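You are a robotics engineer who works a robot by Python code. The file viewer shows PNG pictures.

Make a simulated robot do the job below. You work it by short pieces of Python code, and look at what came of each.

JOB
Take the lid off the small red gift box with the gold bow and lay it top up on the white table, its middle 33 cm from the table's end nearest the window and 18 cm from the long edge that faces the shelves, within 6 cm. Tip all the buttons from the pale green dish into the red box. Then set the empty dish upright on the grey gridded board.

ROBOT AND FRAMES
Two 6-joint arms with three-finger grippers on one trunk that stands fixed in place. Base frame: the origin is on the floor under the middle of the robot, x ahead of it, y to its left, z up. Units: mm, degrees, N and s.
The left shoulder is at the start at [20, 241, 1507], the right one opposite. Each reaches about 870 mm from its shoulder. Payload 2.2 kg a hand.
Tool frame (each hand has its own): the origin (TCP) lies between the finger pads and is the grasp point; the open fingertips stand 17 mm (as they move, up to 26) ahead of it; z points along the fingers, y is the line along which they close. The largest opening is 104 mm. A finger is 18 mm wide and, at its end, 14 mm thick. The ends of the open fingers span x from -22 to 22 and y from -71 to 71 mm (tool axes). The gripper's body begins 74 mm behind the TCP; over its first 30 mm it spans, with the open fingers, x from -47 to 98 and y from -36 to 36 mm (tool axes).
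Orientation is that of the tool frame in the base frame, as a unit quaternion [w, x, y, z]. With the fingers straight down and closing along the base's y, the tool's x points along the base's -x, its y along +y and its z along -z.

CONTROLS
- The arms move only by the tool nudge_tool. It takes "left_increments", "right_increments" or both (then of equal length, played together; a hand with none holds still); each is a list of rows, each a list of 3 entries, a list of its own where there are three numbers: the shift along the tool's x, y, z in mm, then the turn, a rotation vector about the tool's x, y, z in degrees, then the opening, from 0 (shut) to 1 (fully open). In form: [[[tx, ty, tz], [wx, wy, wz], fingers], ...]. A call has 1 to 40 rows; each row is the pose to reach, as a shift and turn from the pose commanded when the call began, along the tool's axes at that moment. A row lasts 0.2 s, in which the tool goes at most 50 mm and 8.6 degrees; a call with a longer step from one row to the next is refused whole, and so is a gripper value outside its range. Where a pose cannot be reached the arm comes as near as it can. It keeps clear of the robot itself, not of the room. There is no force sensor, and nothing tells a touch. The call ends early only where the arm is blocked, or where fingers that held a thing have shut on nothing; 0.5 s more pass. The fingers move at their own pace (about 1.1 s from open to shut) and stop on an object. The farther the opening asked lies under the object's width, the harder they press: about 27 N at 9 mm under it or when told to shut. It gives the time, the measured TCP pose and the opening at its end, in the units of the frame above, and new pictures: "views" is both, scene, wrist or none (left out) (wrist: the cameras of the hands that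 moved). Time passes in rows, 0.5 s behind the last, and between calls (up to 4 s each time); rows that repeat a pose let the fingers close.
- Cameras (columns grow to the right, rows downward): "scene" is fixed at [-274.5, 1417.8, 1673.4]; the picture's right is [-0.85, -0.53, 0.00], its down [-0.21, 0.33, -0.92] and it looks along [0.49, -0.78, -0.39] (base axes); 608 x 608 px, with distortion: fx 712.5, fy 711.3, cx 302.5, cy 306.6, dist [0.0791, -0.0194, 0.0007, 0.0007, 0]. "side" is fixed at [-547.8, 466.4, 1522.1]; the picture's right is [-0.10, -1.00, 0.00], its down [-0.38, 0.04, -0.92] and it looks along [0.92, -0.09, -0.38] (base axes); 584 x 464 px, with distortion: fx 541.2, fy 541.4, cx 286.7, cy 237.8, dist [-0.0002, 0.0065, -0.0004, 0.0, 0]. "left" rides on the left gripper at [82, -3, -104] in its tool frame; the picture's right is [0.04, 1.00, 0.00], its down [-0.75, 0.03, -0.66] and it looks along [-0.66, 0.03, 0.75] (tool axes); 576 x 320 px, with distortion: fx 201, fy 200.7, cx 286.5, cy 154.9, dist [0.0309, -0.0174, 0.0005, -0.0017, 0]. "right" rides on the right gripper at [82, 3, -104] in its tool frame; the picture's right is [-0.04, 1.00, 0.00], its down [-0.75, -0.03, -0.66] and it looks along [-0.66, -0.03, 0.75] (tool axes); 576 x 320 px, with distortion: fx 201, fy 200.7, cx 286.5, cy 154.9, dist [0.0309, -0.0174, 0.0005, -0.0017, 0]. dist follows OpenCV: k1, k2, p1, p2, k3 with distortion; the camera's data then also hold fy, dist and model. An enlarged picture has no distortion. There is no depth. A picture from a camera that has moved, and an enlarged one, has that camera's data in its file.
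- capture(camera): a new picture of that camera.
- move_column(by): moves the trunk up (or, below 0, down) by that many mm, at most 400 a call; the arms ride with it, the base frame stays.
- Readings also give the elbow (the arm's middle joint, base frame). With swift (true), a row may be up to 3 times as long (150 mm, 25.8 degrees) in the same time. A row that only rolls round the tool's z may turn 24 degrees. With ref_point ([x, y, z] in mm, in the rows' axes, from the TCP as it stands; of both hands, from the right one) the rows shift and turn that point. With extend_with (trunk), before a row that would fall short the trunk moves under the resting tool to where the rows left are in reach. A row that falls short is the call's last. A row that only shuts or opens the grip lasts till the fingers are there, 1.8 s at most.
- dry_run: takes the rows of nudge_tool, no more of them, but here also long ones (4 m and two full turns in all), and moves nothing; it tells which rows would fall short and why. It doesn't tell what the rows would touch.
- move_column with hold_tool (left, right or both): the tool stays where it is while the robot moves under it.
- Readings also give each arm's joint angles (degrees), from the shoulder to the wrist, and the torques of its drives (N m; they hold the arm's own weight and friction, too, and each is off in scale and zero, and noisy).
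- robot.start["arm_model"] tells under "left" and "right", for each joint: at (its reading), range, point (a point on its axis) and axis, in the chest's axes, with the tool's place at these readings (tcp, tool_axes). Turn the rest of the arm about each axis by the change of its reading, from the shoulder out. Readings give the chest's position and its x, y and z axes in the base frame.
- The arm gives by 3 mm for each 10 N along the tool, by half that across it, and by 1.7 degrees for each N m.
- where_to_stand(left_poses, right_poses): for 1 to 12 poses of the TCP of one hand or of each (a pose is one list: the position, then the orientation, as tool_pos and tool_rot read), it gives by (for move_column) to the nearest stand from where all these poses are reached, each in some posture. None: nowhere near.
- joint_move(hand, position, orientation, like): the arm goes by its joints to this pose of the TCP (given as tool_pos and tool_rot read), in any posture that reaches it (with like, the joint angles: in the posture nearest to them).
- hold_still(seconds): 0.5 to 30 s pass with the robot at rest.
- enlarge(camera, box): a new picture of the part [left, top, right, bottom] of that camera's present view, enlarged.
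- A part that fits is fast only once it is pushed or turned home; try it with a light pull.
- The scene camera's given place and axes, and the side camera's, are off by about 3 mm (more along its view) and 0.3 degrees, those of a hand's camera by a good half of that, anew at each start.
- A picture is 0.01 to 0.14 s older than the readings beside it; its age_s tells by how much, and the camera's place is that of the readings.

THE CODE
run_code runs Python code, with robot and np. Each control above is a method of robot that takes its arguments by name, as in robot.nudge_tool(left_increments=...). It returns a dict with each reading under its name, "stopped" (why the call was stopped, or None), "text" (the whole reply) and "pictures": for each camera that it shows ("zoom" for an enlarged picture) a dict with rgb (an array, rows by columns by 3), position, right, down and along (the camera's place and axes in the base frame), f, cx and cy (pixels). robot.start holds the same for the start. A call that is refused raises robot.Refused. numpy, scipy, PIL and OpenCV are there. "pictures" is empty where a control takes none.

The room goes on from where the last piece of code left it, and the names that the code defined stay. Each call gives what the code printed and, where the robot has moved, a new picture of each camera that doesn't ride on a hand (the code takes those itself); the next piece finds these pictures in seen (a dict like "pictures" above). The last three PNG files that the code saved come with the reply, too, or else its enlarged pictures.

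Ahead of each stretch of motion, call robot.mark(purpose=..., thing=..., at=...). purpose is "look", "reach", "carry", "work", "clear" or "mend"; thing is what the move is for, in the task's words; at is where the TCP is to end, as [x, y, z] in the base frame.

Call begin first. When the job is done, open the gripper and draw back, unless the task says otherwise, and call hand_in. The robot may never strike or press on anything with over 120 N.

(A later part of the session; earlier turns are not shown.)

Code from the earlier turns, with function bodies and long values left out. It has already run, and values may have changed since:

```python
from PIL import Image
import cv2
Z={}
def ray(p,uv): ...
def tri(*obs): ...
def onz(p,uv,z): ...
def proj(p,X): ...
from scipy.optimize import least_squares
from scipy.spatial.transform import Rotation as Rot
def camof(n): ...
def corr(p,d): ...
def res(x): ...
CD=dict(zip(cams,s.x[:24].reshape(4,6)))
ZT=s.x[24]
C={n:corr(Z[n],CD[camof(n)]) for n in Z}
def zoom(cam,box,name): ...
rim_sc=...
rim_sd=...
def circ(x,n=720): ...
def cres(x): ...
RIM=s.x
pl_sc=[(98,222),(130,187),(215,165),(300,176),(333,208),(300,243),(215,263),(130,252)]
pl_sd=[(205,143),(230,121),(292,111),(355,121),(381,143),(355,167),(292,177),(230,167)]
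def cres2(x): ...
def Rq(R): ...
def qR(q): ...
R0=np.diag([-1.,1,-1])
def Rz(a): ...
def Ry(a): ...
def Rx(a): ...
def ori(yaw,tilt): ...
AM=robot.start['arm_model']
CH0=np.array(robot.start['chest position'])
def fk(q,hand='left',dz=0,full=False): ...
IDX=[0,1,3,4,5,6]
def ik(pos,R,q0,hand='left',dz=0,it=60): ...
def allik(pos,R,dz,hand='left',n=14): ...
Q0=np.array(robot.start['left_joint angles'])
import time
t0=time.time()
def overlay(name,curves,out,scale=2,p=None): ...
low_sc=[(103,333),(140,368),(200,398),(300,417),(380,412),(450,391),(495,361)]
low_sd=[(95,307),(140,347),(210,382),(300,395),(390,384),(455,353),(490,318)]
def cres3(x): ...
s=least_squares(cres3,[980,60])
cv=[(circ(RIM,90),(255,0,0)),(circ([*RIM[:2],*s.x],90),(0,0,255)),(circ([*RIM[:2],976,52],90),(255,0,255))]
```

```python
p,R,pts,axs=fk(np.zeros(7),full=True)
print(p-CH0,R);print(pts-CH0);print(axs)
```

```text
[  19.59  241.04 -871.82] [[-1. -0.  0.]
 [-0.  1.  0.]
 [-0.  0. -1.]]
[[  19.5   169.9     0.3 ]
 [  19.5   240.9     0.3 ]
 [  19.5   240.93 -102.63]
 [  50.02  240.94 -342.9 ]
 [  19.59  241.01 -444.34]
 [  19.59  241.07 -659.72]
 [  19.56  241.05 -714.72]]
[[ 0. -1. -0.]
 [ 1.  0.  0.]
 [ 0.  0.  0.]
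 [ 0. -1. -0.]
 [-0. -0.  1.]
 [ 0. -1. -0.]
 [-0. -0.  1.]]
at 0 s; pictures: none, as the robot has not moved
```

```python
import math
def Rz(a):
    c,s=math.cos(math.radians(a)),math.sin(math.radians(a));return np.array([[c,-s,0],[s,c,0],[0,0,1.]])
def Ry(a):
    c,s=math.cos(math.radians(a)),math.sin(math.radians(a));return np.array([[c,0,s],[0,1.,0],[-s,0,c]])
def Rx(a):
    c,s=math.cos(math.radians(a)),math.sin(math.radians(a));return np.array([[1.,0,0],[0,c,-s],[0,s,c]])
RG=np.array(AM['left']['range'])
L1=math.hypot(30.5,343.2);L2=math.hypot(30.4,316.8);a1=math.atan2(30.5,343.2);a2=math.atan2(30.4,316.8)
def wrap(a):return (a+180)%360-180
def aik(pos,R,dz):
    W=np.array(pos)-212.1*R[:,2]-(CH0+[19.5,240.9,.3+dz])
    c=(W@W-L1*L1-L2*L2)/(2*L1*L2)
    if abs(c)>1:return {}
    q4=math.acos(c)+a1+a2
    b=30.5+L2*math.sin(q4-a2);a=343.2+L2*math.cos(q4-a2)
    if abs(W[1])>a:return {}
    out={}
    for i,q2 in enumerate((math.asin(W[1]/a),math.pi-math.asin(W[1]/a))):
        q1=wrap(math.degrees(math.atan2(W[0],-W[2])-math.atan2(b,a*math.cos(q2))))
        M=(Ry(-q1)@Rx(math.degrees(q2))@Ry(-math.degrees(q4))).T@R@R0
        for j,sg in enumerate((1,-1)):
            be=sg*math.acos(max(-1,min(1,M[2,2])))
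            q5=math.atan2(sg*M[1,2],sg*M[0,2]);q7=math.atan2(sg*M[2,1],-sg*M[2,0])
            out[(i,j)]=np.array([q1,math.degrees(q2),0,math.degrees(q4),math.degrees(q5),-math.degrees(be),math.degrees(q7)])
    return out
def marg(q):return min((q-RG[:,0])[IDX].min(),(RG[:,1]-q)[IDX].min())
print(aik(robot.start['left_tool_pos'],R0,0))
KN=np.array([349,637.5,1070.]);TG=np.array([510,800,1000.5])
def show(tag,pos,R,dz):
    print(tag,dz,[(k,q.round(0).astype(int).tolist()) for k,q in aik(pos,R,dz).items() if marg(q)>0])
for dz in (0,-100,-200,-250,-300,-350):
    for yaw in (135,-45):
        R=ori(yaw,25)
        for h in (0,60):show(f'grasp {yaw} h{h}',KN+[0,0,11+h]-25*R[:,2],R,dz)
    R=ori(50,25)
    for h in (0,60,110):show(f'place h{h}',TG+[0,0,11+h]-25*R[:,2],R,dz)
```

```text
{(0, 0): array([  43.23,   68.72,    0.  ,  104.29,   82.67, -136.8 ,   19.63]), (0, 1): array([  43.23,   68.72,    0.  ,  104.29,  -97.33,  136.8 , -160.37]), (1, 0): array([  8.8 , 111.28,   0.  , 104.29, 112.71, -93.42,  13.32]), (1, 1): array([   8.8 ,  111.28,    0.  ,  104.29,  -67.29,   93.42, -166.68])}
grasp 135 h0 0 [((0, 0), [15, 46, 0, 76, 23, -109, 120]), ((0, 1), [15, 46, 0, 76, -157, 109, -60])]
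grasp 135 h60 0 [((1, 0), [-58, 129, 0, 82, 112, -55, 143]), ((1, 1), [-58, 129, 0, 82, -68, 55, -37])]
grasp -45 h0 0 [((0, 0), [-23, 78, 0, 71, 114, -57, -79]), ((0, 1), [-23, 78, 0, 71, -66, 57, 101]), ((1, 0), [-56, 102, 0, 71, 163, -41, -103]), ((1, 1), [-56, 102, 0, 71, -17, 41, 77])]
grasp -45 h60 0 []
place h0 0 []
place h60 0 []
place h110 0 []
grasp 135 h0 -100 [((1, 0), [-50, 126, 0, 85, 108, -62, 143]), ((1, 1), [-50, 126, 0, 85, -72, 62, -37])]
grasp 135 h60 -100 [((1, 0), [-38, 123, 0, 88, 105, -71, 142]), ((1, 1), [-38, 123, 0, 88, -75, 71, -38])]
grasp -45 h0 -100 []
grasp -45 h60 -100 []
place h0 -100 []
place h60 -100 [((0, 0), [53, 49, 0, 30, 23, -68, 9]), ((0, 1), [53, 49, 0, 30, -157, 68, -171])]
place h110 -100 [((0, 0), [54, 51, 0, 36, 23, -76, 10]), ((0, 1), [54, 51, 0, 36, -157, 76, -170])]
grasp 135 h0 -200 [((1, 0), [-32, 122, 0, 89, 104, -78, 141]), ((1, 1), [-32, 122, 0, 89, -76, 78, -39])]
grasp 135 h60 -200 [((1, 0), [-24, 122, 0, 88, 105, -85, 138]), ((1, 1), [-24, 122, 0, 88, -75, 85, -42])]
grasp -45 h0 -200 []
grasp -45 h60 -200 []
place h0 -200 [((0, 0), [53, 51, 0, 35, 24, -75, 10]), ((0, 1), [53, 51, 0, 35, -156, 75, -170])]
place h60 -200 [((0, 0), [58, 52, 0, 39, 21, -82, 10]), ((0, 1), [58, 52, 0, 39, -159, 82, -170]), ((1, 0), [-64, 128, 0, 39, 153, -45, 12]), ((1, 1), [-64, 128, 0, 39, -27, 45, -168])]
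place h110 -200 [((0, 0), [65, 52, 0, 39, 17, -87, 8]), ((1, 0), [-57, 128, 0, 39, 148, -50, 13]), ((1, 1), [-57, 128, 0, 39, -32, 50, -167])]
grasp 135 h0 -250 [((1, 0), [-25, 122, 0, 88, 105, -84, 138]), ((1, 1), [-25, 122, 0, 88, -75, 84, -42])]
grasp 135 h60 -250 [((1, 0), [-19, 125, 0, 86, 108, -90, 134]), ((1, 1), [-19, 125, 0, 86, -72, 90, -46])]
grasp -45 h0 -250 []
grasp -45 h60 -250 []
place h0 -250 [((0, 0), [57, 52, 0, 39, 22, -81, 10]), ((0, 1), [57, 52, 0, 39, -158, 81, -170]), ((1, 0), [-65, 128, 0, 39, 154, -44, 11]), ((1, 1), [-65, 128, 0, 39, -26, 44, -169])]
place h60 -250 [((0, 0), [65, 52, 0, 39, 17, -87, 8]), ((1, 0), [-57, 128, 0, 39, 148, -50, 13]), ((1, 1), [-57, 128, 0, 39, -32, 50, -167])]
place h110 -250 [((0, 0), [75, 51, 0, 36, 11, -90, 5]), ((1, 0), [-53, 129, 0, 36, 147, -56, 12]), ((1, 1), [-53, 129, 0, 36, -33, 56, -168])]
grasp 135 h0 -300 [((1, 0), [-20, 124, 0, 87, 107, -89, 135]), ((1, 1), [-20, 124, 0, 87, -73, 89, -45])]
grasp 135 h60 -300 [((1, 0), [-17, 128, 0, 83, 111, -94, 130]), ((1, 1), [-17, 128, 0, 83, -69, 94, -50])]
grasp -45 h0 -300 []
grasp -45 h60 -300 []
place h0 -300 [((0, 0), [64, 52, 0, 39, 18, -86, 8]), ((0, 1), [64, 52, 0, 39, -162, 86, -172]), ((1, 0), [-58, 128, 0, 39, 149, -49, 13]), ((1, 1), [-58, 128, 0, 39, -31, 49, -167])]
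place h60 -300 [((0, 0), [75, 51, 0, 36, 11, -90, 5]), ((1, 0), [-53, 129, 0, 36, 147, -56, 12]), ((1, 1), [-53, 129, 0, 36, -33, 56, -168])]
place h110 -300 [((0, 0), [87, 49, 0, 28, 2, -91, 2]), ((1, 0), [-53, 131, 0, 28, 149, -64, 9]), ((1, 1), [-53, 131, 0, 28, -31, 64, -171])]
grasp 135 h0 -350 [((1, 0), [-17, 128, 0, 83, 110, -93, 131]), ((1, 1), [-17, 128, 0, 83, -70, 93, -49])]
grasp 135 h60 -350 [((1, 0), [-15, 132, 0, 78, 114, -98, 126]), ((1, 1), [-15, 132, 0, 78, -66, 98, -54])]
grasp -45 h0 -350 []
grasp -45 h60 -350 [((1, 0), [30, 95, 0, 72, 108, -108, -55]), ((1, 1), [30, 95, 0, 72, -72, 108, 125])]
place h0 -350 [((0, 0), [72, 51, 0, 36, 12, -90, 6]), ((1, 0), [-54, 129, 0, 36, 147, -55, 12]), ((1, 1), [-54, 129, 0, 36, -33, 55, -168])]
place h60 -350 [((0, 0), [87, 49, 0, 28, 2, -91, 2]), ((1, 0), [-53, 131, 0, 28, 149, -64, 9]), ((1, 1), [-53, 131, 0, 28, -31, 64, -171])]
place h110 -350 []
at 0 s; pictures: none, as the robot has not moved
```

```python
DC=np.array([155.,347.,997.])   # dish rim centre
BOX=np.array([348.7,638.,1068.])
def grip_in_dish(side,lean=0,wall=24,depth=15):
    # dish frame: origin rim centre, grip on +x
    z=np.array([-math.sin(math.radians(wall)),0,-math.cos(math.radians(wall))])
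    y=side*np.array([math.cos(math.radians(wall)),0,-math.sin(math.radians(wall))]) # side=+1: two fingers outside
    R=np.c_[np.cross(y,z),y,z]@Ry(lean)
    tip=np.array([71.7,0,0])+depth*z
    return tip-25*R[:,2],R
def rv(a,deg):return Rot.from_rotvec(np.array(a,float)/np.linalg.norm(a)*math.radians(deg)).as_matrix()
def dish_pour(az,phi,th,lip):
    # az: pour direction; phi: grip azimuth relative to lip
    Rt=Rz(az)@Ry(th)
    return np.array(lip)-Rt@[73,0,0],Rt@Rz(phi)
def tool(dp,g):return dp[0]+dp[1]@g[0],dp[1]@g[1]
def m2(q):return min(marg(q),abs(q[5])*1.0,abs(q[1]-90)*2,q[3]-15)
print('pick')
for dz in (40,0,-50,-100,-150,-200,-300,-400):
  for side in (1,-1):
    g=grip_in_dish(side);L=[]
    for psi in range(-180,180,20):
        for k,q in aik(*tool((DC,Rz(psi)),g),dz).items():
            q2=aik(*tool((DC+[0,0,60],Rz(psi)),g),dz).get(k)
            if m2(q)>3 and q2 is not None and m2(q2)>1:L.append((psi,k[0]*10+k[1]))
    print(dz,side,L)
print('pour')
for dz in (40,0,-50,-100):
  for side in (1,-1):
    g=grip_in_dish(side);L=[]
    for az in range(-180,180,15):
      for phi in range(90,271,15):
        d=Rz(az)@[1,0,0]
        S=[aik(*tool(dish_pour(az,phi,th,BOX-20*d+[0,0,max(-10,45-th)]),g),dz) for th in range(0,121,15)]
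        for k in S[0]:
            if all(k in s for s in S):
                qs=np.array([s[k] for s in S]);m=min(m2(q) for q in qs)
                if m>3 and np.abs(np.diff(qs,axis=0)).max()<60:L.append((round(m),az,phi,k[0]*10+k[1]))
    print(dz,side,sorted(L,reverse=True)[:30])
```

```text
pick
40 1 [(-140, 0), (-140, 1), (-120, 0), (-120, 1), (-80, 1), (-60, 0), (-60, 1), (20, 0), (20, 1), (40, 0), (40, 1), (60, 0), (60, 1)]
40 -1 [(-140, 0), (-140, 1), (-120, 0), (-120, 1), (-80, 0), (-60, 0), (-60, 1), (20, 0), (20, 1), (40, 0), (40, 1), (60, 0), (60, 1)]
0 1 [(40, 0), (40, 1)]
0 -1 [(40, 0), (40, 1)]
-50 1 [(40, 0), (40, 1)]
-50 -1 [(40, 0), (40, 1)]
-100 1 [(20, 10), (20, 11)]
-100 -1 [(20, 10), (20, 11)]
-150 1 [(20, 10), (20, 11)]
-150 -1 [(20, 10), (20, 11)]
-200 1 [(0, 10), (0, 11), (20, 0), (20, 1), (20, 10), (20, 11)]
-200 -1 [(0, 10), (0, 11), (20, 0), (20, 1), (20, 10), (20, 11)]
-300 1 [(0, 10), (0, 11)]
-300 -1 [(0, 10), (0, 11)]
-400 1 [(0, 10), (0, 11), (20, 10), (20, 11)]
-400 -1 [(0, 10), (0, 11), (20, 10), (20, 11)]
pour
40 1 [(11, -165, 120, 0), (9, -135, 90, 0), (6, -150, 105, 0), (4, -180, 120, 0)]
40 -1 [(18, -150, 90, 0), (9, -135, 90, 0), (6, -150, 105, 0), (5, -165, 90, 0)]
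0 1 [(12, -165, 120, 0), (10, -150, 105, 0), (9, -135, 90, 0)]
0 -1 [(17, -135, 90, 0), (17, -150, 105, 0), (12, -150, 90, 0), (11, -165, 90, 0), (5, -165, 105, 0)]
-50 1 [(8, -150, 105, 0), (7, -135, 90, 0)]
-50 -1 [(9, -135, 90, 0), (8, -150, 105, 0), (5, -150, 90, 0), (4, -165, 105, 0), (4, -165, 90, 0)]
-100 1 [(5, -120, 90, 0)]
-100 -1 [(5, -120, 90, 0)]
at 0 s; pictures: none, as the robot has not moved
```

```python
t0=time.time()
for side in (1,-1):
 for lean in (-20,0,20):
  g=grip_in_dish(side,lean)
  print('== side',side,'lean',lean)
  for dz in (40,0,-100,-200,-300,-400):
    L=[]
    for psi in range(-180,180,10):
        S=[aik(*tool((DC+[0,0,h],Rz(psi)),g),dz) for h in (0,50)]
        for k in S[0]:
            if k in S[1] and k[1]==0:
                m=min(m2(S[0][k]),m2(S[1][k]))
                if m>2:L.append((psi,k[0],round(m)))
    L2_=[]
    for az in range(-180,180,15):
      for phi in range(90,271,15):
        d=Rz(az)@[1,0,0];S=[]
        for th in range(0,121,15):
            S.append(aik(*tool(dish_pour(az,phi,th,BOX-20*d+[0,0,max(-10,45-th)]),g),dz))
            if not S[-1]:break
        for k in S[0]:
            if all(k in s for s in S):
                qs=np.array([s[k] for s in S]);m=min(m2(q) for q in qs)
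                if m>3 and np.abs(np.diff(qs,axis=0)).max()<60:L2_.append((round(m),az,phi,k[0]*10+k[1]))
    print(dz,'pick',L);print('    pour',len(L2_),sorted(L2_,reverse=True)[:8])
print(time.time()-t0)
```

```text
== side 1 lean -20
40 pick [(-170, 0, 2), (-160, 0, 6), (-150, 0, 6), (-100, 0, 4), (0, 0, 7), (10, 0, 16), (20, 0, 25), (30, 0, 34), (40, 0, 30), (50, 0, 20)]
    pour 0 []
0 pick [(0, 0, 6), (10, 0, 16), (20, 0, 26), (30, 0, 33)]
    pour 0 []
-100 pick [(0, 0, 7), (0, 1, 4), (10, 0, 19), (10, 1, 8)]
    pour 0 []
-200 pick [(-20, 1, 11), (-10, 1, 17)]
    pour 0 []
-300 pick [(-30, 1, 5), (-20, 1, 14), (-10, 1, 15)]
    pour 0 []
-400 pick [(-20, 1, 10), (-10, 1, 16)]
    pour 0 []
== side 1 lean 0
40 pick [(-140, 0, 4), (-130, 0, 7), (-120, 0, 8), (-110, 0, 3), (-60, 0, 6), (20, 0, 2), (30, 0, 10), (40, 0, 18), (50, 0, 26), (60, 0, 33), (70, 0, 24), (80, 0, 6)]
    pour 4 [(11, -165, 120, 0), (9, -135, 90, 0), (6, -150, 105, 0), (4, -180, 120, 0)]
0 pick [(30, 0, 9), (40, 0, 18), (50, 0, 28), (60, 0, 17)]
    pour 3 [(12, -165, 120, 0), (10, -150, 105, 0), (9, -135, 90, 0)]
-100 pick [(10, 1, 4), (20, 1, 6), (30, 0, 12), (30, 1, 9)]
    pour 1 [(5, -120, 90, 0)]
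-200 pick [(0, 1, 8), (10, 1, 13), (20, 0, 5), (20, 1, 14)]
    pour 0 []
-300 pick [(0, 1, 10), (10, 1, 12)]
    pour 0 []
-400 pick [(0, 1, 4), (10, 1, 14), (20, 1, 15)]
    pour 0 []
== side 1 lean 20
40 pick [(-110, 0, 4), (-50, 0, 2), (-40, 0, 6), (-30, 0, 11), (-20, 0, 3), (70, 0, 10), (80, 0, 18), (90, 0, 27), (100, 0, 25), (110, 0, 13)]
    pour 10 [(27, -150, 120, 0), (25, -165, 135, 0), (21, -180, 150, 0), (20, -180, 135, 0), (19, -165, 120, 0), (18, -150, 105, 0), (11, 165, 135, 0), (11, -180, 120, 0)]
0 pick [(-100, 0, 2), (-40, 0, 3), (-30, 0, 7), (70, 0, 10), (80, 0, 19), (90, 0, 26)]
    pour 15 [(20, -135, 105, 0), (20, -150, 120, 0), (19, -165, 135, 0), (18, -165, 120, 0), (17, -150, 105, 0), (16, -180, 135, 0), (10, -150, 90, 0), (10, -165, 105, 0)]
-100 pick [(50, 1, 3), (60, 0, 2), (60, 1, 6)]
    pour 13 [(11, -135, 120, 0), (10, -150, 135, 0), (9, -120, 105, 0), (8, -105, 105, 0), (8, -135, 90, 0), (8, -150, 90, 0), (8, -165, 105, 0), (7, -120, 90, 0)]
-200 pick [(30, 1, 6), (40, 1, 16), (50, 1, 17)]
    pour 0 []
-300 pick [(30, 1, 12), (40, 1, 15)]
    pour 0 []
-400 pick [(30, 1, 5), (40, 1, 16), (50, 1, 8)]
    pour 0 []
== side -1 lean -20
40 pick [(-110, 0, 4), (-100, 0, 8), (-90, 0, 3), (-50, 0, 2), (-40, 0, 6), (-30, 0, 11), (-20, 0, 3), (70, 0, 7)]
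    pour 0 []
0 pick [(-100, 0, 2), (-40, 0, 3), (-30, 0, 7)]
    pour 4 [(12, -135, 105, 0), (8, -135, 120, 0), (6, -150, 90, 0), (5, -150, 105, 0)]
-100 pick [(50, 1, 3), (60, 1, 3)]
    pour 13 [(14, -165, 90, 0), (11, -135, 120, 0), (11, -150, 90, 0), (10, -150, 135, 0), (9, -120, 105, 0), (8, -105, 105, 0), (8, -135, 90, 0), (8, -165, 105, 0)]
-200 pick [(30, 1, 6), (40, 1, 13), (50, 1, 2)]
    pour 0 []
-300 pick [(30, 1, 12), (40, 1, 13)]
    pour 0 []
-400 pick [(30, 1, 5), (40, 1, 16)]
    pour 0 []
== side -1 lean 0
40 pick [(-140, 0, 4), (-130, 0, 7), (-120, 0, 8), (-110, 0, 3), (-80, 0, 4), (-70, 0, 8), (-60, 0, 6), (20, 0, 2), (30, 0, 10), (40, 0, 18), (50, 0, 22), (60, 0, 14), (70, 0, 7), (80, 0, 2)]
    pour 4 [(18, -150, 90, 0), (9, -135, 90, 0), (6, -150, 105, 0), (5, -165, 90, 0)]
0 pick [(-70, 0, 5), (30, 0, 9), (40, 0, 18), (50, 0, 17), (60, 0, 10)]
    pour 5 [(17, -135, 90, 0), (17, -150, 105, 0), (12, -150, 90, 0), (11, -165, 90, 0), (5, -165, 105, 0)]
-100 pick [(10, 1, 4), (20, 1, 6), (30, 0, 12), (30, 1, 9)]
    pour 1 [(5, -120, 90, 0)]
-200 pick [(0, 1, 8), (10, 1, 13), (20, 0, 5), (20, 1, 14)]
    pour 0 []
-300 pick [(0, 1, 10), (10, 1, 12)]
    pour 0 []
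-400 pick [(0, 1, 4), (10, 1, 14), (20, 1, 15)]
    pour 0 []
== side -1 lean 20
40 pick [(-170, 0, 2), (-160, 0, 6), (-150, 0, 6), (-100, 0, 4), (0, 0, 7), (10, 0, 16), (20, 0, 25), (30, 0, 34), (40, 0, 30), (50, 0, 20)]
    pour 1 [(10, -165, 90, 0)]
0 pick [(0, 0, 6), (10, 0, 16), (20, 0, 26), (30, 0, 33)]
    pour 1 [(7, -165, 90, 0)]
-100 pick [(0, 0, 7), (0, 1, 4), (10, 0, 19), (10, 1, 8)]
    pour 0 []
-200 pick [(-20, 1, 11), (-10, 1, 17)]
    pour 0 []
-300 pick [(-30, 1, 5), (-20, 1, 14), (-10, 1, 15)]
    pour 0 []
-400 pick [(-20, 1, 10), (-10, 1, 16)]
    pour 0 []
0.89090895652771
at 0 s; pictures: none, as the robot has not moved
```

```python
for uv in ((490,0),(350,107),(240,198)):
    X=onz(C['right'],uv,ZT);print('edge',X,X[0]+X[1])
from scipy.spatial.transform import Slerp
def ang(Ra,Rb):return math.degrees(Rot.from_matrix(Ra.T@Rb).magnitude())
def slerp(Ra,Rb,s):return Ra@Rot.from_rotvec(s*Rot.from_matrix(Ra.T@Rb).as_rotvec()).as_matrix()
def sm(s,a=0,b=1):
    s=min(1,max(0,(s-a)/(b-a)));return s*s*(3-2*s)
def bez(Ps,s):
    Ps=[np.array(p,float) for p in Ps]
    while len(Ps)>1:Ps=[(1-s)*a+s*b for a,b in zip(Ps,Ps[1:])]
    return Ps[0]
def sample(f,v=35,w=7.5,ein=3,eout=3):
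    ss=np.linspace(0,1,301);F=[f(s) for s in ss]
    c=np.r_[0,np.cumsum([max(np.linalg.norm(b[0]-a[0])/v,ang(a[1],b[1])/w,1e-6) for a,b in zip(F,F[1:])])]
    n=max(2,int(math.ceil(c[-1]+(ein+eout)/2)))
    t=np.linspace(0,n,n*20+1);vel=np.minimum(1,np.minimum(t/max(ein,1e-6),(n-t)/max(eout,1e-6)))
    d=np.r_[0,np.cumsum((vel[1:]+vel[:-1])/2)];d=d/d[-1]*c[-1]
    return [f(float(np.interp(x,c,ss))) for x in d[20::20]]
CMD=[np.array(robot.start['left_tool_pos']),qR(robot.start['left_tool_rot']),1.0]
def rows(path):
    p0,Rc=CMD[0],CMD[1]
    return [[(Rc.T@(p-p0)).tolist(),np.degrees(Rot.from_matrix(Rc.T@R).as_rotvec()).tolist(),float(g)] for p,R,g in path]
def rep(r):
    global LAST;LAST=r
    print('stopped',r['stopped'],'t',r['time'],'pos',r['left_tool_pos'],'cmd',CMD[0],'rot err',round(ang(qR(r['left_tool_rot']),CMD[1]),2),'w',r['left_gripper_width'],'\n q',r['left_joint angles'],'tq',r['left_joint torques'],'chest',r['chest position'])
def go(path,views='wrist'):
    r=robot.nudge_tool(left_increments=rows(path),views=views)
    CMD[:]=list(path[-1]);rep(r)
    if r['stopped']:print(r['text'])
    return r
def check(path,dz,k,step=1):
    for p,R,g in path[::step]+[path[-1]]:
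        q=aik(p,R,dz).get(k);print(p.round(0),round(g,2),None if q is None else (q.round(0),round(marg(q))))
RK=ori(135,25)
sdir=Rz(135)@[1,0,0]
PK=KN+2.5*sdir+[0,0,11.5]-25*RK[:,2]
PRE=PK-45*RK[:,2]
p0=CMD[0]+[0,0,-300]
path1=sample(lambda s:(bez([p0,(p0+PRE)/2+[15,0,10],PRE-12*RK[:,2],PRE],s),ori(135*s,25*sm(s,.1,1)),1-.6*sm(s,.2,.9)))
check(path1,-300,(1,0),2);print(len(path1),PK,PRE)
```

```text
edge [458.77 -40.3  971.56] 418.47375182914817
edge [ 569.06 -158.3   971.56] 410.767797775422
edge [ 761.5  -344.76  971.56] 416.737527358011
[ 345.  518. 1154.] 1.0 (array([  9., 111.,   0., 104., 113., -93.,  14.]), 22)
[ 350.  529. 1155.] 1.0 (array([  7., 113.,   0., 101., 113., -92.,  21.]), 23)
[ 357.  545. 1156.] 1.0 (array([  5., 113.,   0.,  98., 113., -91.,  33.]), 24)
[ 362.  560. 1156.] 0.97 (array([  6., 112.,   0.,  97., 110., -91.,  46.]), 24)
[ 365.  573. 1156.] 0.88 (array([  7., 111.,   0.,  97., 106., -91.,  60.]), 24)
[ 368.  586. 1155.] 0.76 (array([  6., 111.,   0.,  98., 102., -91.,  75.]), 24)
[ 369.  596. 1154.] 0.63 (array([  3., 114.,   0.,  98., 100., -89.,  89.]), 26)
[ 370.  605. 1153.] 0.51 (array([ -3., 119.,   0.,  97., 100., -88., 103.]), 27)
[ 370.  612. 1150.] 0.43 (array([-10., 124.,   0.,  93., 103., -88., 115.]), 23)
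[ 369.  617. 1147.] 0.4 (array([-16., 128.,   0.,  88., 108., -89., 125.]), 19)
[ 368.  618. 1145.] 0.4 (array([-20., 130.,   0.,  84., 112., -91., 132.]), 17)
[ 368.  618. 1145.] 0.4 (array([-20., 130.,   0.,  84., 113., -91., 132.]), 17)
22 [ 354.7   631.8  1104.16] [ 368.15  618.35 1144.94]
at 0 s; pictures: none, as the robot has not moved
```

```python
robot.mark(purpose='reach',thing='lid of the small red gift box',at=PK.round().tolist())
r=robot.move_column(by=-300);CMD[0]=CMD[0]+[0,0,-300];rep(r);print(r['right_tool_pos'])
d=robot.dry_run(left_increments=rows(path1));print(d['text'])
```

```text
stopped None t 4.2 pos [344.3, 518.1, 1153.8] cmd [ 344.4  516.8 1153.5] rot err 0.0 w 103.9 
 q [20.6, 102.6, 0.0, 106.4, 107.0, -103.1, 16.5] tq [7.42, 14.09, -0.53, -1.28, -0.19, -0.06, 0.05] chest [14.6, 0.9, 1206.7]
[509.4, -241.7, 795.0]
every row is in reach
at 4 s; pictures: scene, side
```

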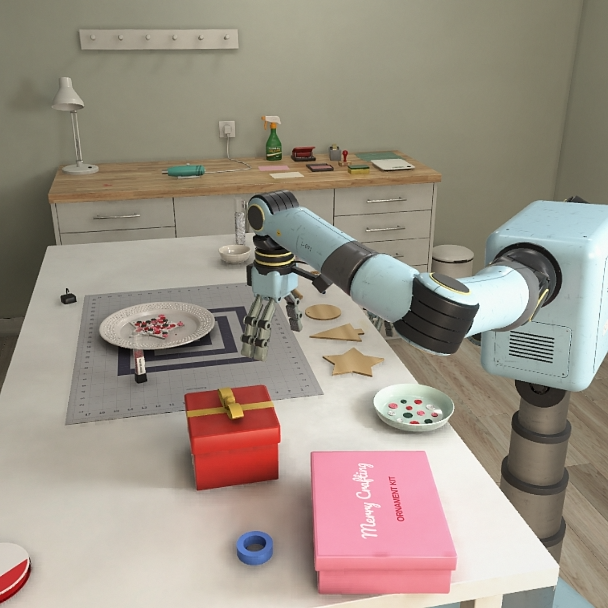

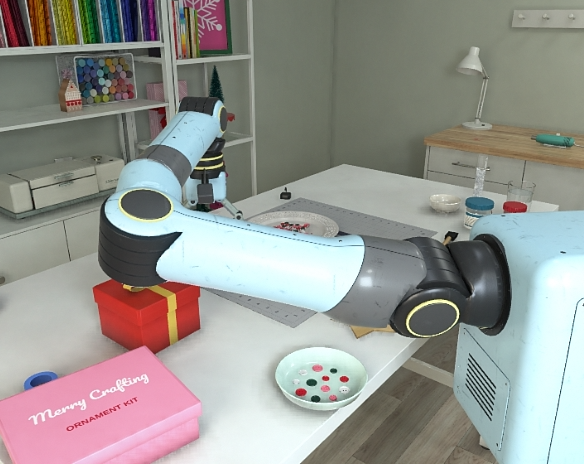

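```python
print(LAST['chest axes'])
def aik_now(pos,R,rd=None):
    rd=rd or LAST
    Rc=np.array(rd['chest axes']).T;pc=np.array(rd['chest position'])
    return aik(Rc.T@(np.array(pos)-pc)+CH0,Rc.T@R,0)
def checkn(path,k,step=1):
    for p,R,g in path[::step]+[path[-1]]:
        q=aik_now(p,R).get(k);print(p.round(0),round(g,2),None if q is None else (q.round(0),round(marg(q))))
r=go(path1)
W1=corr(r['pictures']['left'],CD['left'])
Image.fromarray(W1['rgb']).resize((1152,640),Image.LANCZOS).save('left.png')
zoom('scene',[160,320,290,450],'g1_sc');zoom('left',[200,50,380,200],'g1_l');
```

```text
[[0.9984, 0.0, -0.0564], [0.0, 1.0, -0.0002], [0.0564, 0.0002, 0.9984]]
stopped None t 9.0 pos [366.4, 617.5, 1145.8] cmd [ 368.15  618.35 1144.94] rot err 0.27 w 41.1 
 q [-12.5, 126.8, 0.0, 86.7, 109.3, -93.6, 133.9] tq [11.18, 15.3, -0.6, -4.84, -0.41, -0.45, -0.04] chest [14.7, 0.9, 1206.7]
at 9 s; pictures: scene, side, left.png, g1_sc.png, g1_l.png
```

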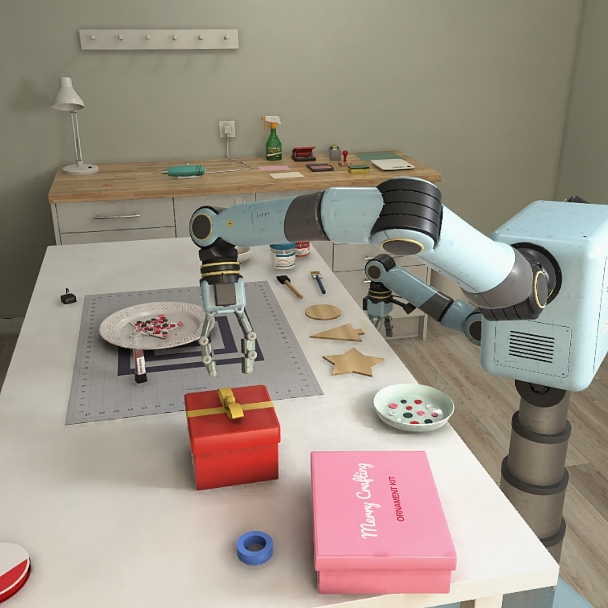

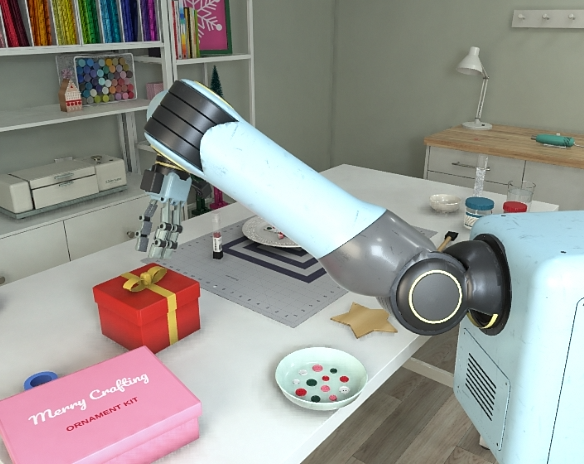

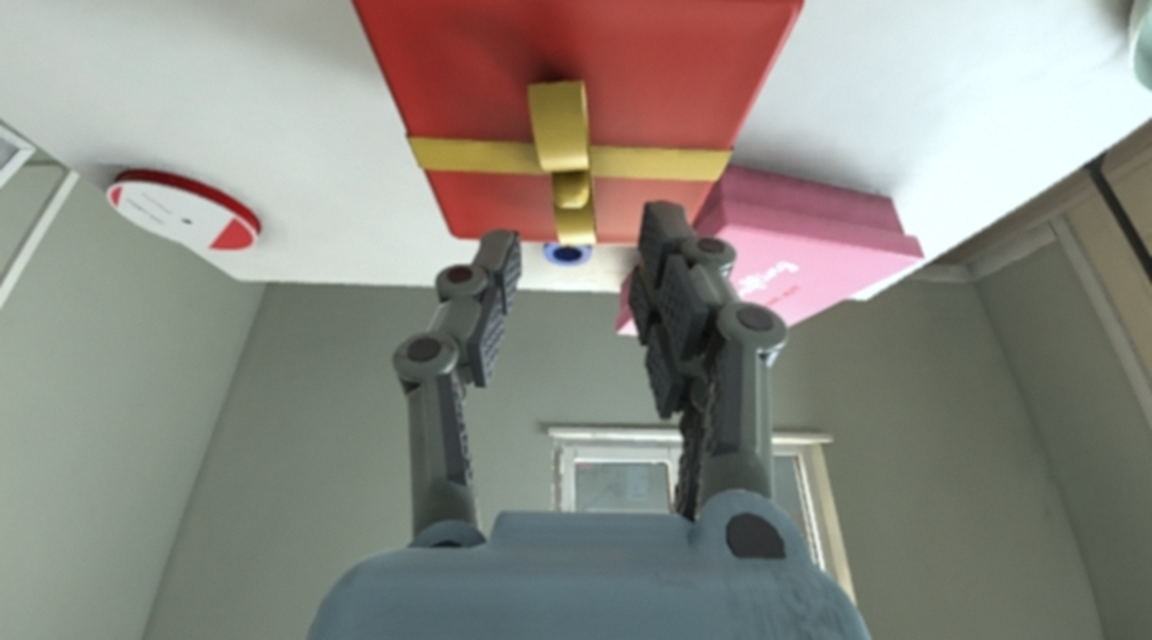

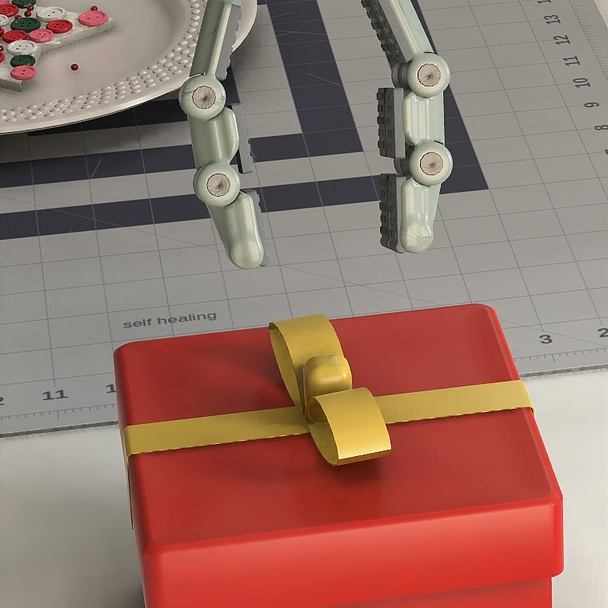

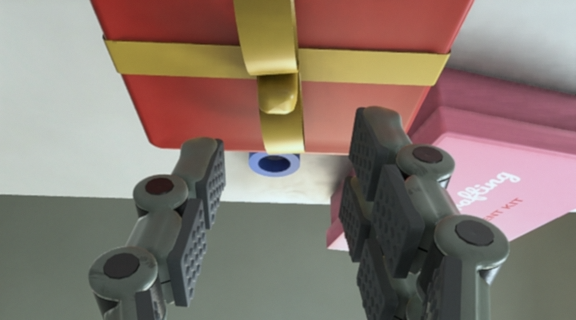

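```python
zoom('side',[110,215,210,294],'g1_sd')
def seg(a,b,n=8):return np.linspace(np.array(a,float),np.array(b,float),n)
def tipcurves(r,ext=25):
    p=np.array(r['left_tool_pos']);R=qR(r['left_tool_rot']);w=r['left_gripper_width']/2
    T=np.r_[seg([-9,-w,ext],[9,-w,ext]),seg([-22,w,ext],[-4,w,ext]),seg([4,w,ext],[22,w,ext]),seg([0,0,0],[0,0,ext])]
    return p+T@R.T
def boxcurve(c,h,yaw=45,n=12):
    cs=[np.array(c)+Rz(yaw)@[a*h,b*h,0] for a,b in((1,1),(1,-1),(-1,-1),(-1,1),(1,1))]
    return np.vstack([seg(a,b,n) for a,b in zip(cs,cs[1:])])
cv=[(tipcurves(LAST),(0,255,0)),(boxcurve(KN,67.5),(0,0,255)),(boxcurve(KN+[0,0,22],8,n=5),(0,0,255))]
overlay('g1_sc',cv,'o1.png');overlay('g1_sd',cv,'o2.png');overlay('g1_l',cv,'o3.png')
```

```text
at 9 s; pictures: o1.png, o2.png, o3.png
```

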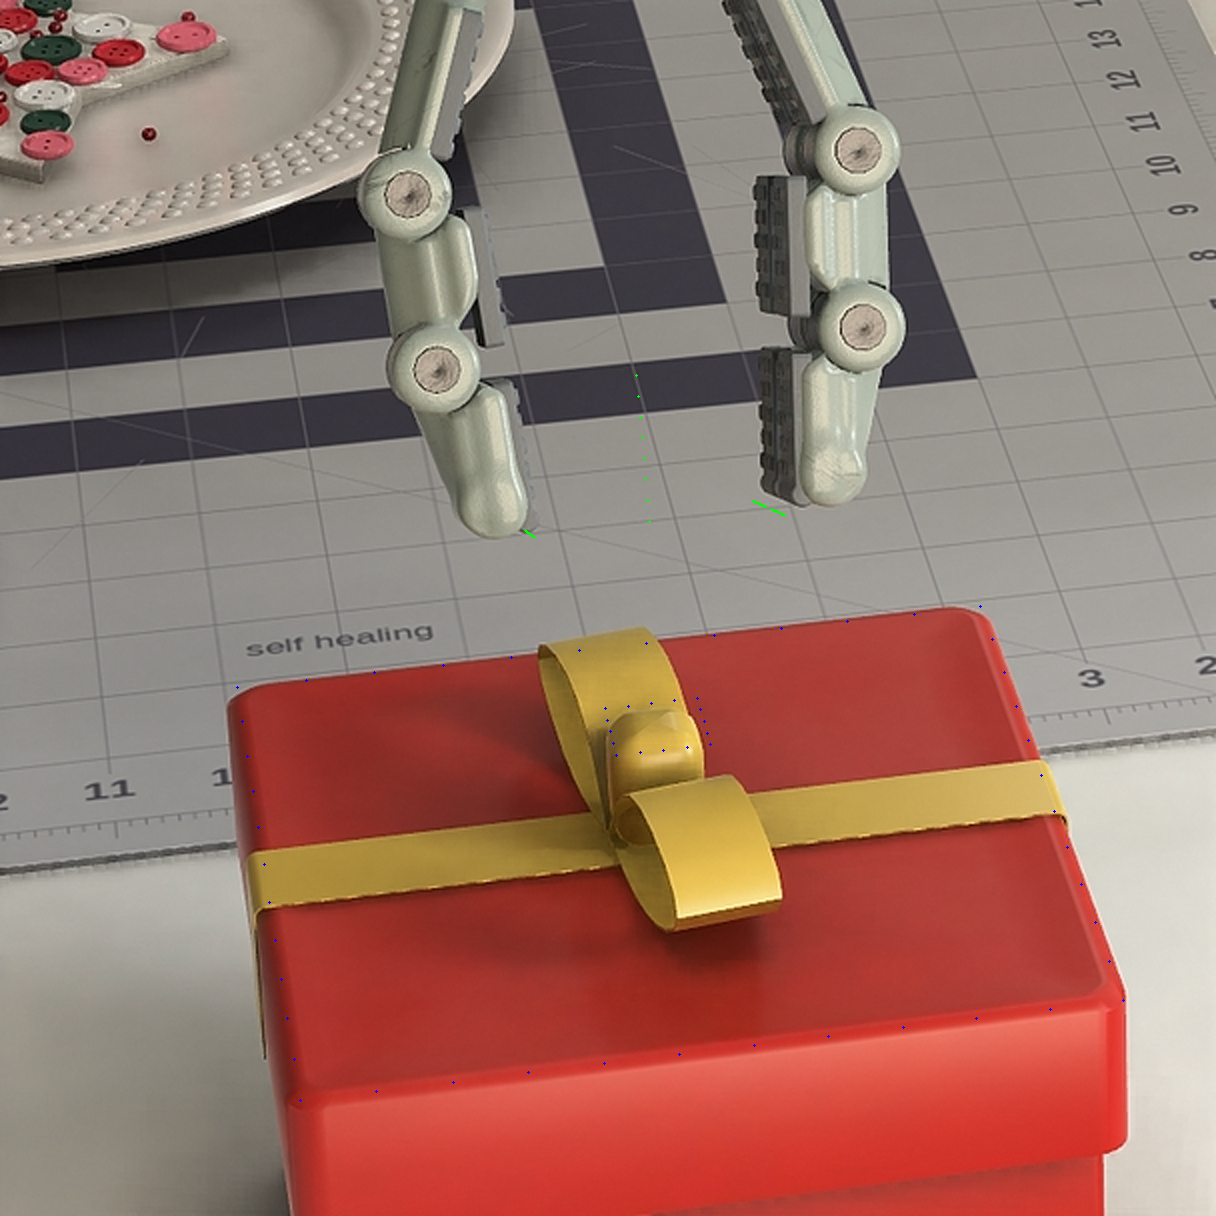

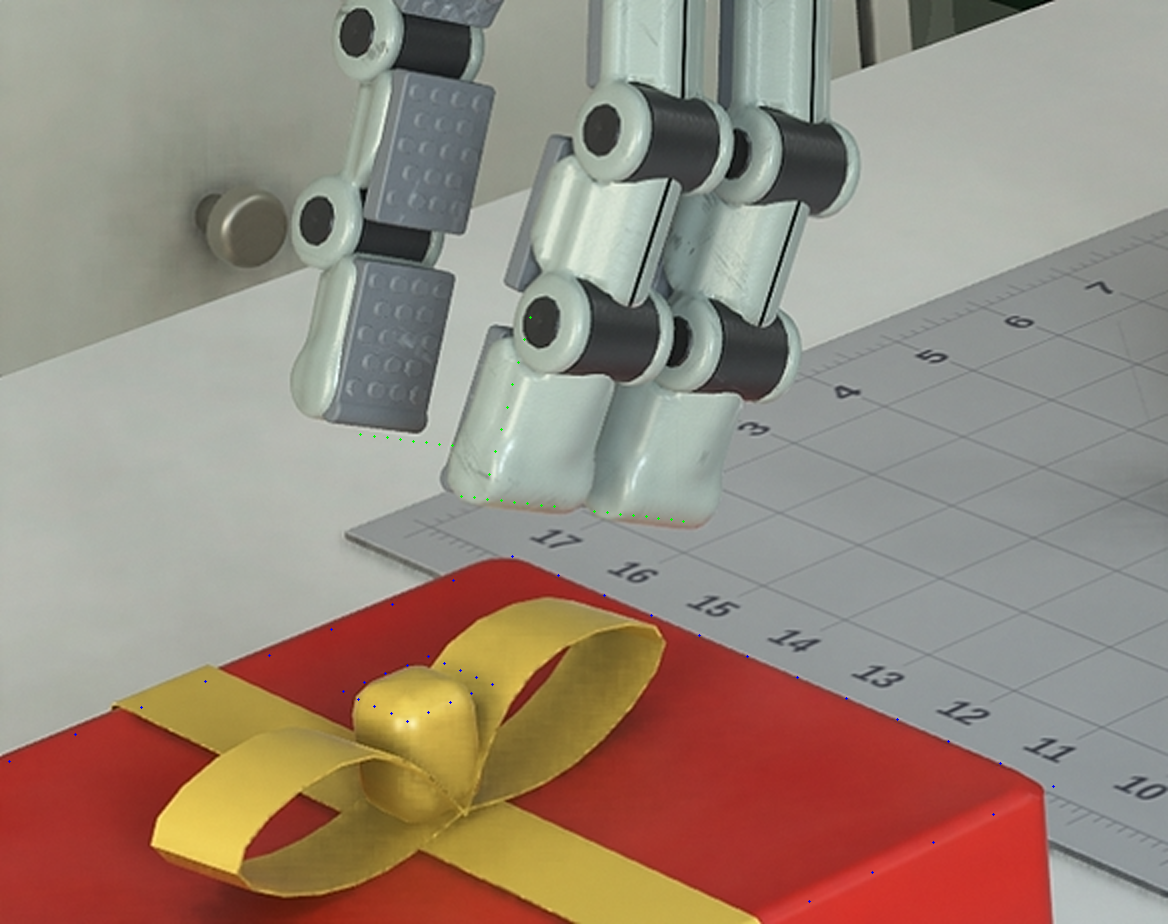

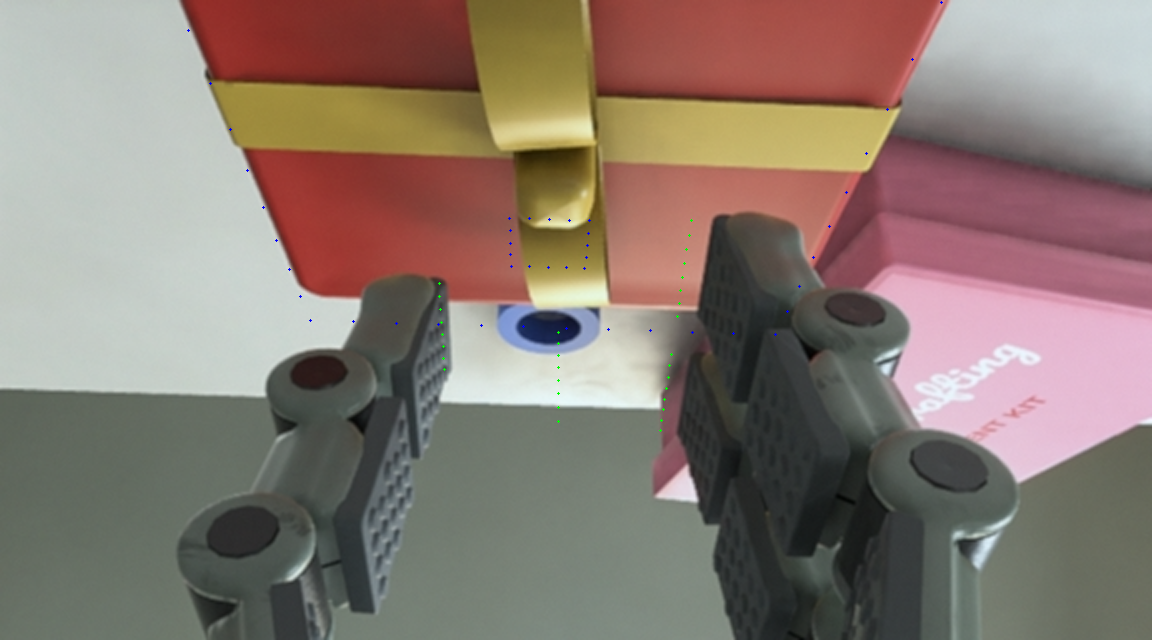

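```python
pm=np.array(LAST['left_tool_pos']);Rm=qR(LAST['left_tool_rot'])
h=lambda uv:(uv[0]/2-.5,uv[1]/2-.5)
for n,a,b in (('thumb dist',(436,371),(316,220)),('thumb mid',(406,194),(356,36)),('f dist',(863,328),(541,322)),('f mid',(858,151),(600,131)),('thumb tip',(536,528),(334,421)),('knot top',(655,727),(417,683))):
    X,e=tri((C['g1_sc'],h(a)),(C['g1_sd'],h(b)));print(n,X,e,'tool',Rm.T@(X-pm))
# thumb pad corners in side view on plane y_tool=-w/2
def onplane(p,uv,p0,n):
    o,d=ray(p,uv);return o+d*((p0-o)@n)/(d@n)
for uv in ((334,421),(428,431),(362,260),(455,272)):
    print(Rm.T@(onplane(C['g1_sd'],h(uv),pm-20.5*Rm[:,1],Rm[:,1])-pm))
for uv in ((445,278),(453,365)):
    print('wr',Rm.T@(onplane(C['g1_l'],h(uv),pm+24.5*Rm[:,2],Rm[:,2])-pm))
print(Rm.T@(Z['g1_l']['position']-pm),Rm.T@Z['g1_l']['along'])
```

```text
thumb dist [ 382.3  650.9 1156.8] [0.1, 0.1] tool [-15.8  -34.87  -4.9 ]
thumb mid [ 393.   643.5 1183.5] [0.4, 0.4] tool [-15.38 -37.11 -34.51]
f dist [ 324.2  608.9 1162.5] [0.1, 0.1] tool [-28.62  35.9   -5.08]
f mid [ 331.7  598.8 1189.3] [0.3, 0.3] tool [-28.57  37.83 -34.63]
thumb tip [ 364.5  648.3 1130.7] [0.1, 0.1] tool [-14.63 -20.52  23.35]
knot top [ 349.4  637.7 1092.2] [0.4, 0.4] tool [-1.39 -2.44 59.68]
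[-14.61 -20.5   23.39]
[  3.68 -20.5   23.17]
[-17.08 -20.5   -1.96]
[  1.01 -20.5   -2.24]
wr [ 10.31 -19.36  24.5 ]
wr [ -7.57 -18.83  24.5 ]
[  83.71   -3.19 -103.58] [-0.66  0.03  0.75]
at 9 s; pictures: none, as the robot has not moved
```

```python
p0=CMD[0].copy();PG=p0+RK@[5.9,-2.8,45.8]
path=sample(lambda s:(bez([p0,PG-20*RK[:,2],PG],s),RK,.4-.08*s),v=14,ein=2,eout=3)
path.append((PG,RK,0.0))
robot.mark(purpose='reach',thing='lid of the small red gift box',at=PG.round().tolist())
r=go(path)
zoom('side',[110,225,200,296],'g2_sd');zoom('scene',[170,340,290,460],'g2_sc');zoom('left',[200,50,380,200],'g2_l');
```

```text
stopped None t 11.1 pos [358.6, 630.4, 1100.4] cmd [ 360.23  630.23 1100.94] rot err 0.32 w 18.2 
 q [-13.5, 121.0, 0.0, 88.6, 103.7, -92.0, 136.0] tq [10.43, 15.42, -0.54, -3.78, -0.38, -0.39, -0.05] chest [14.8, 0.8, 1206.7]
at 11 s; pictures: scene, side, g2_sd.png, g2_sc.png, g2_l.png
```

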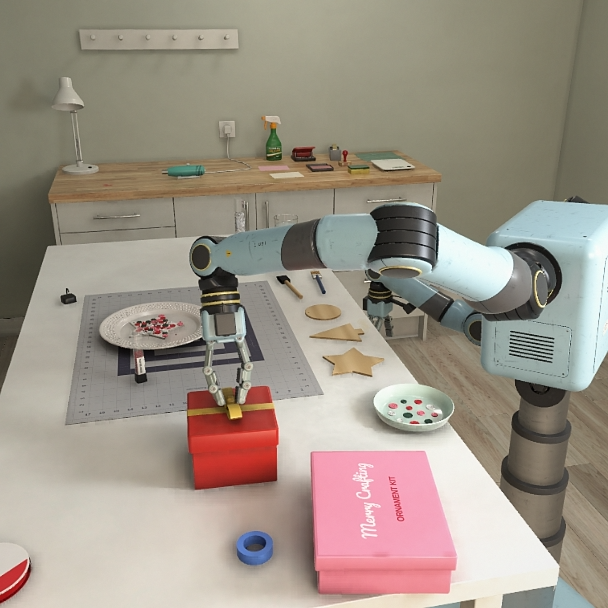

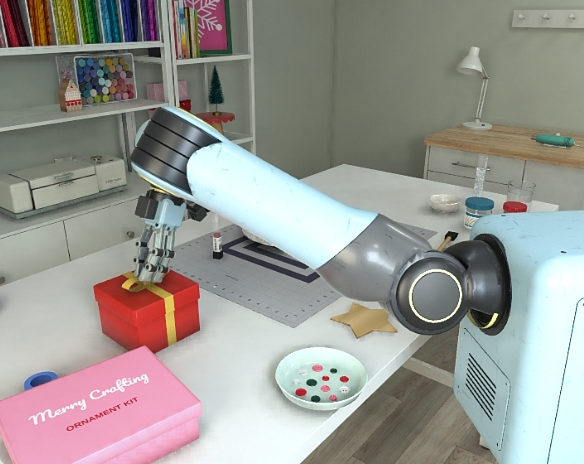

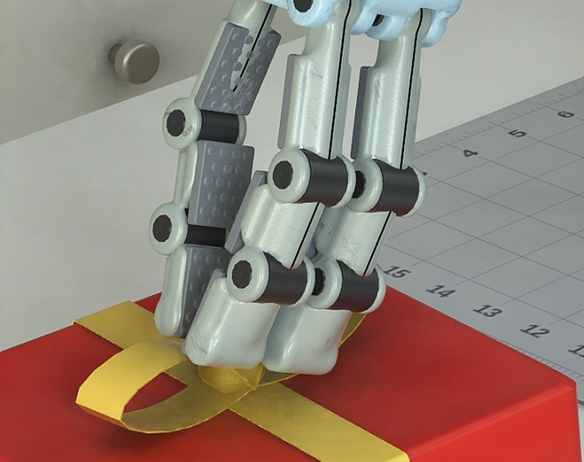

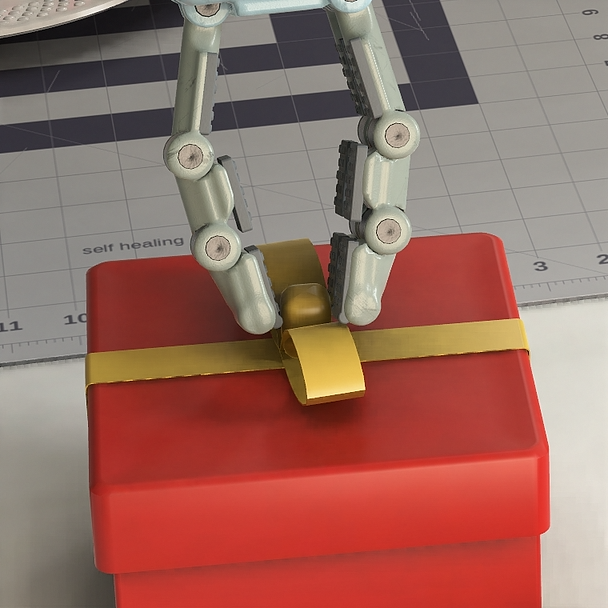

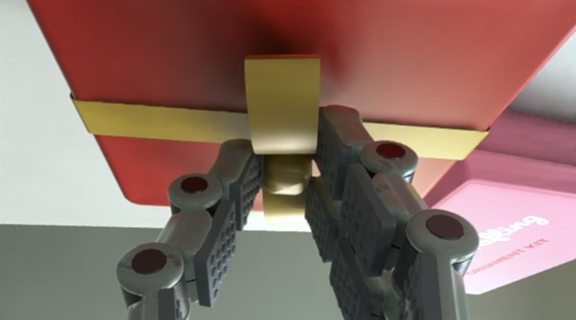

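```python
p0=CMD[0].copy();PL=p0+[0,0,52]
path=sample(lambda s:(p0+(PL-p0)*s,RK,0.),v=12,ein=3,eout=2)
robot.mark(purpose='carry',thing='lid of the small red gift box',at=PL.round().tolist())
r=go(path)
zoom('side',[70,215,230,360],'g3_sd');zoom('scene',[155,340,315,500],'g3_sc');zoom('left',[200,50,380,200],'g3_l');
```

```text
stopped None t 12.9 pos [359.8, 630.8, 1152.5] cmd [ 360.23  630.23 1152.94] rot err 0.33 w 18.2 
 q [-10.6, 125.0, 0.0, 85.4, 107.4, -95.7, 132.1] tq [10.49, 15.86, -0.42, -4.13, -0.51, -0.55, -0.05] chest [14.8, 0.8, 1206.6]
at 13 s; pictures: scene, side, g3_sd.png, g3_sc.png, g3_l.png
```

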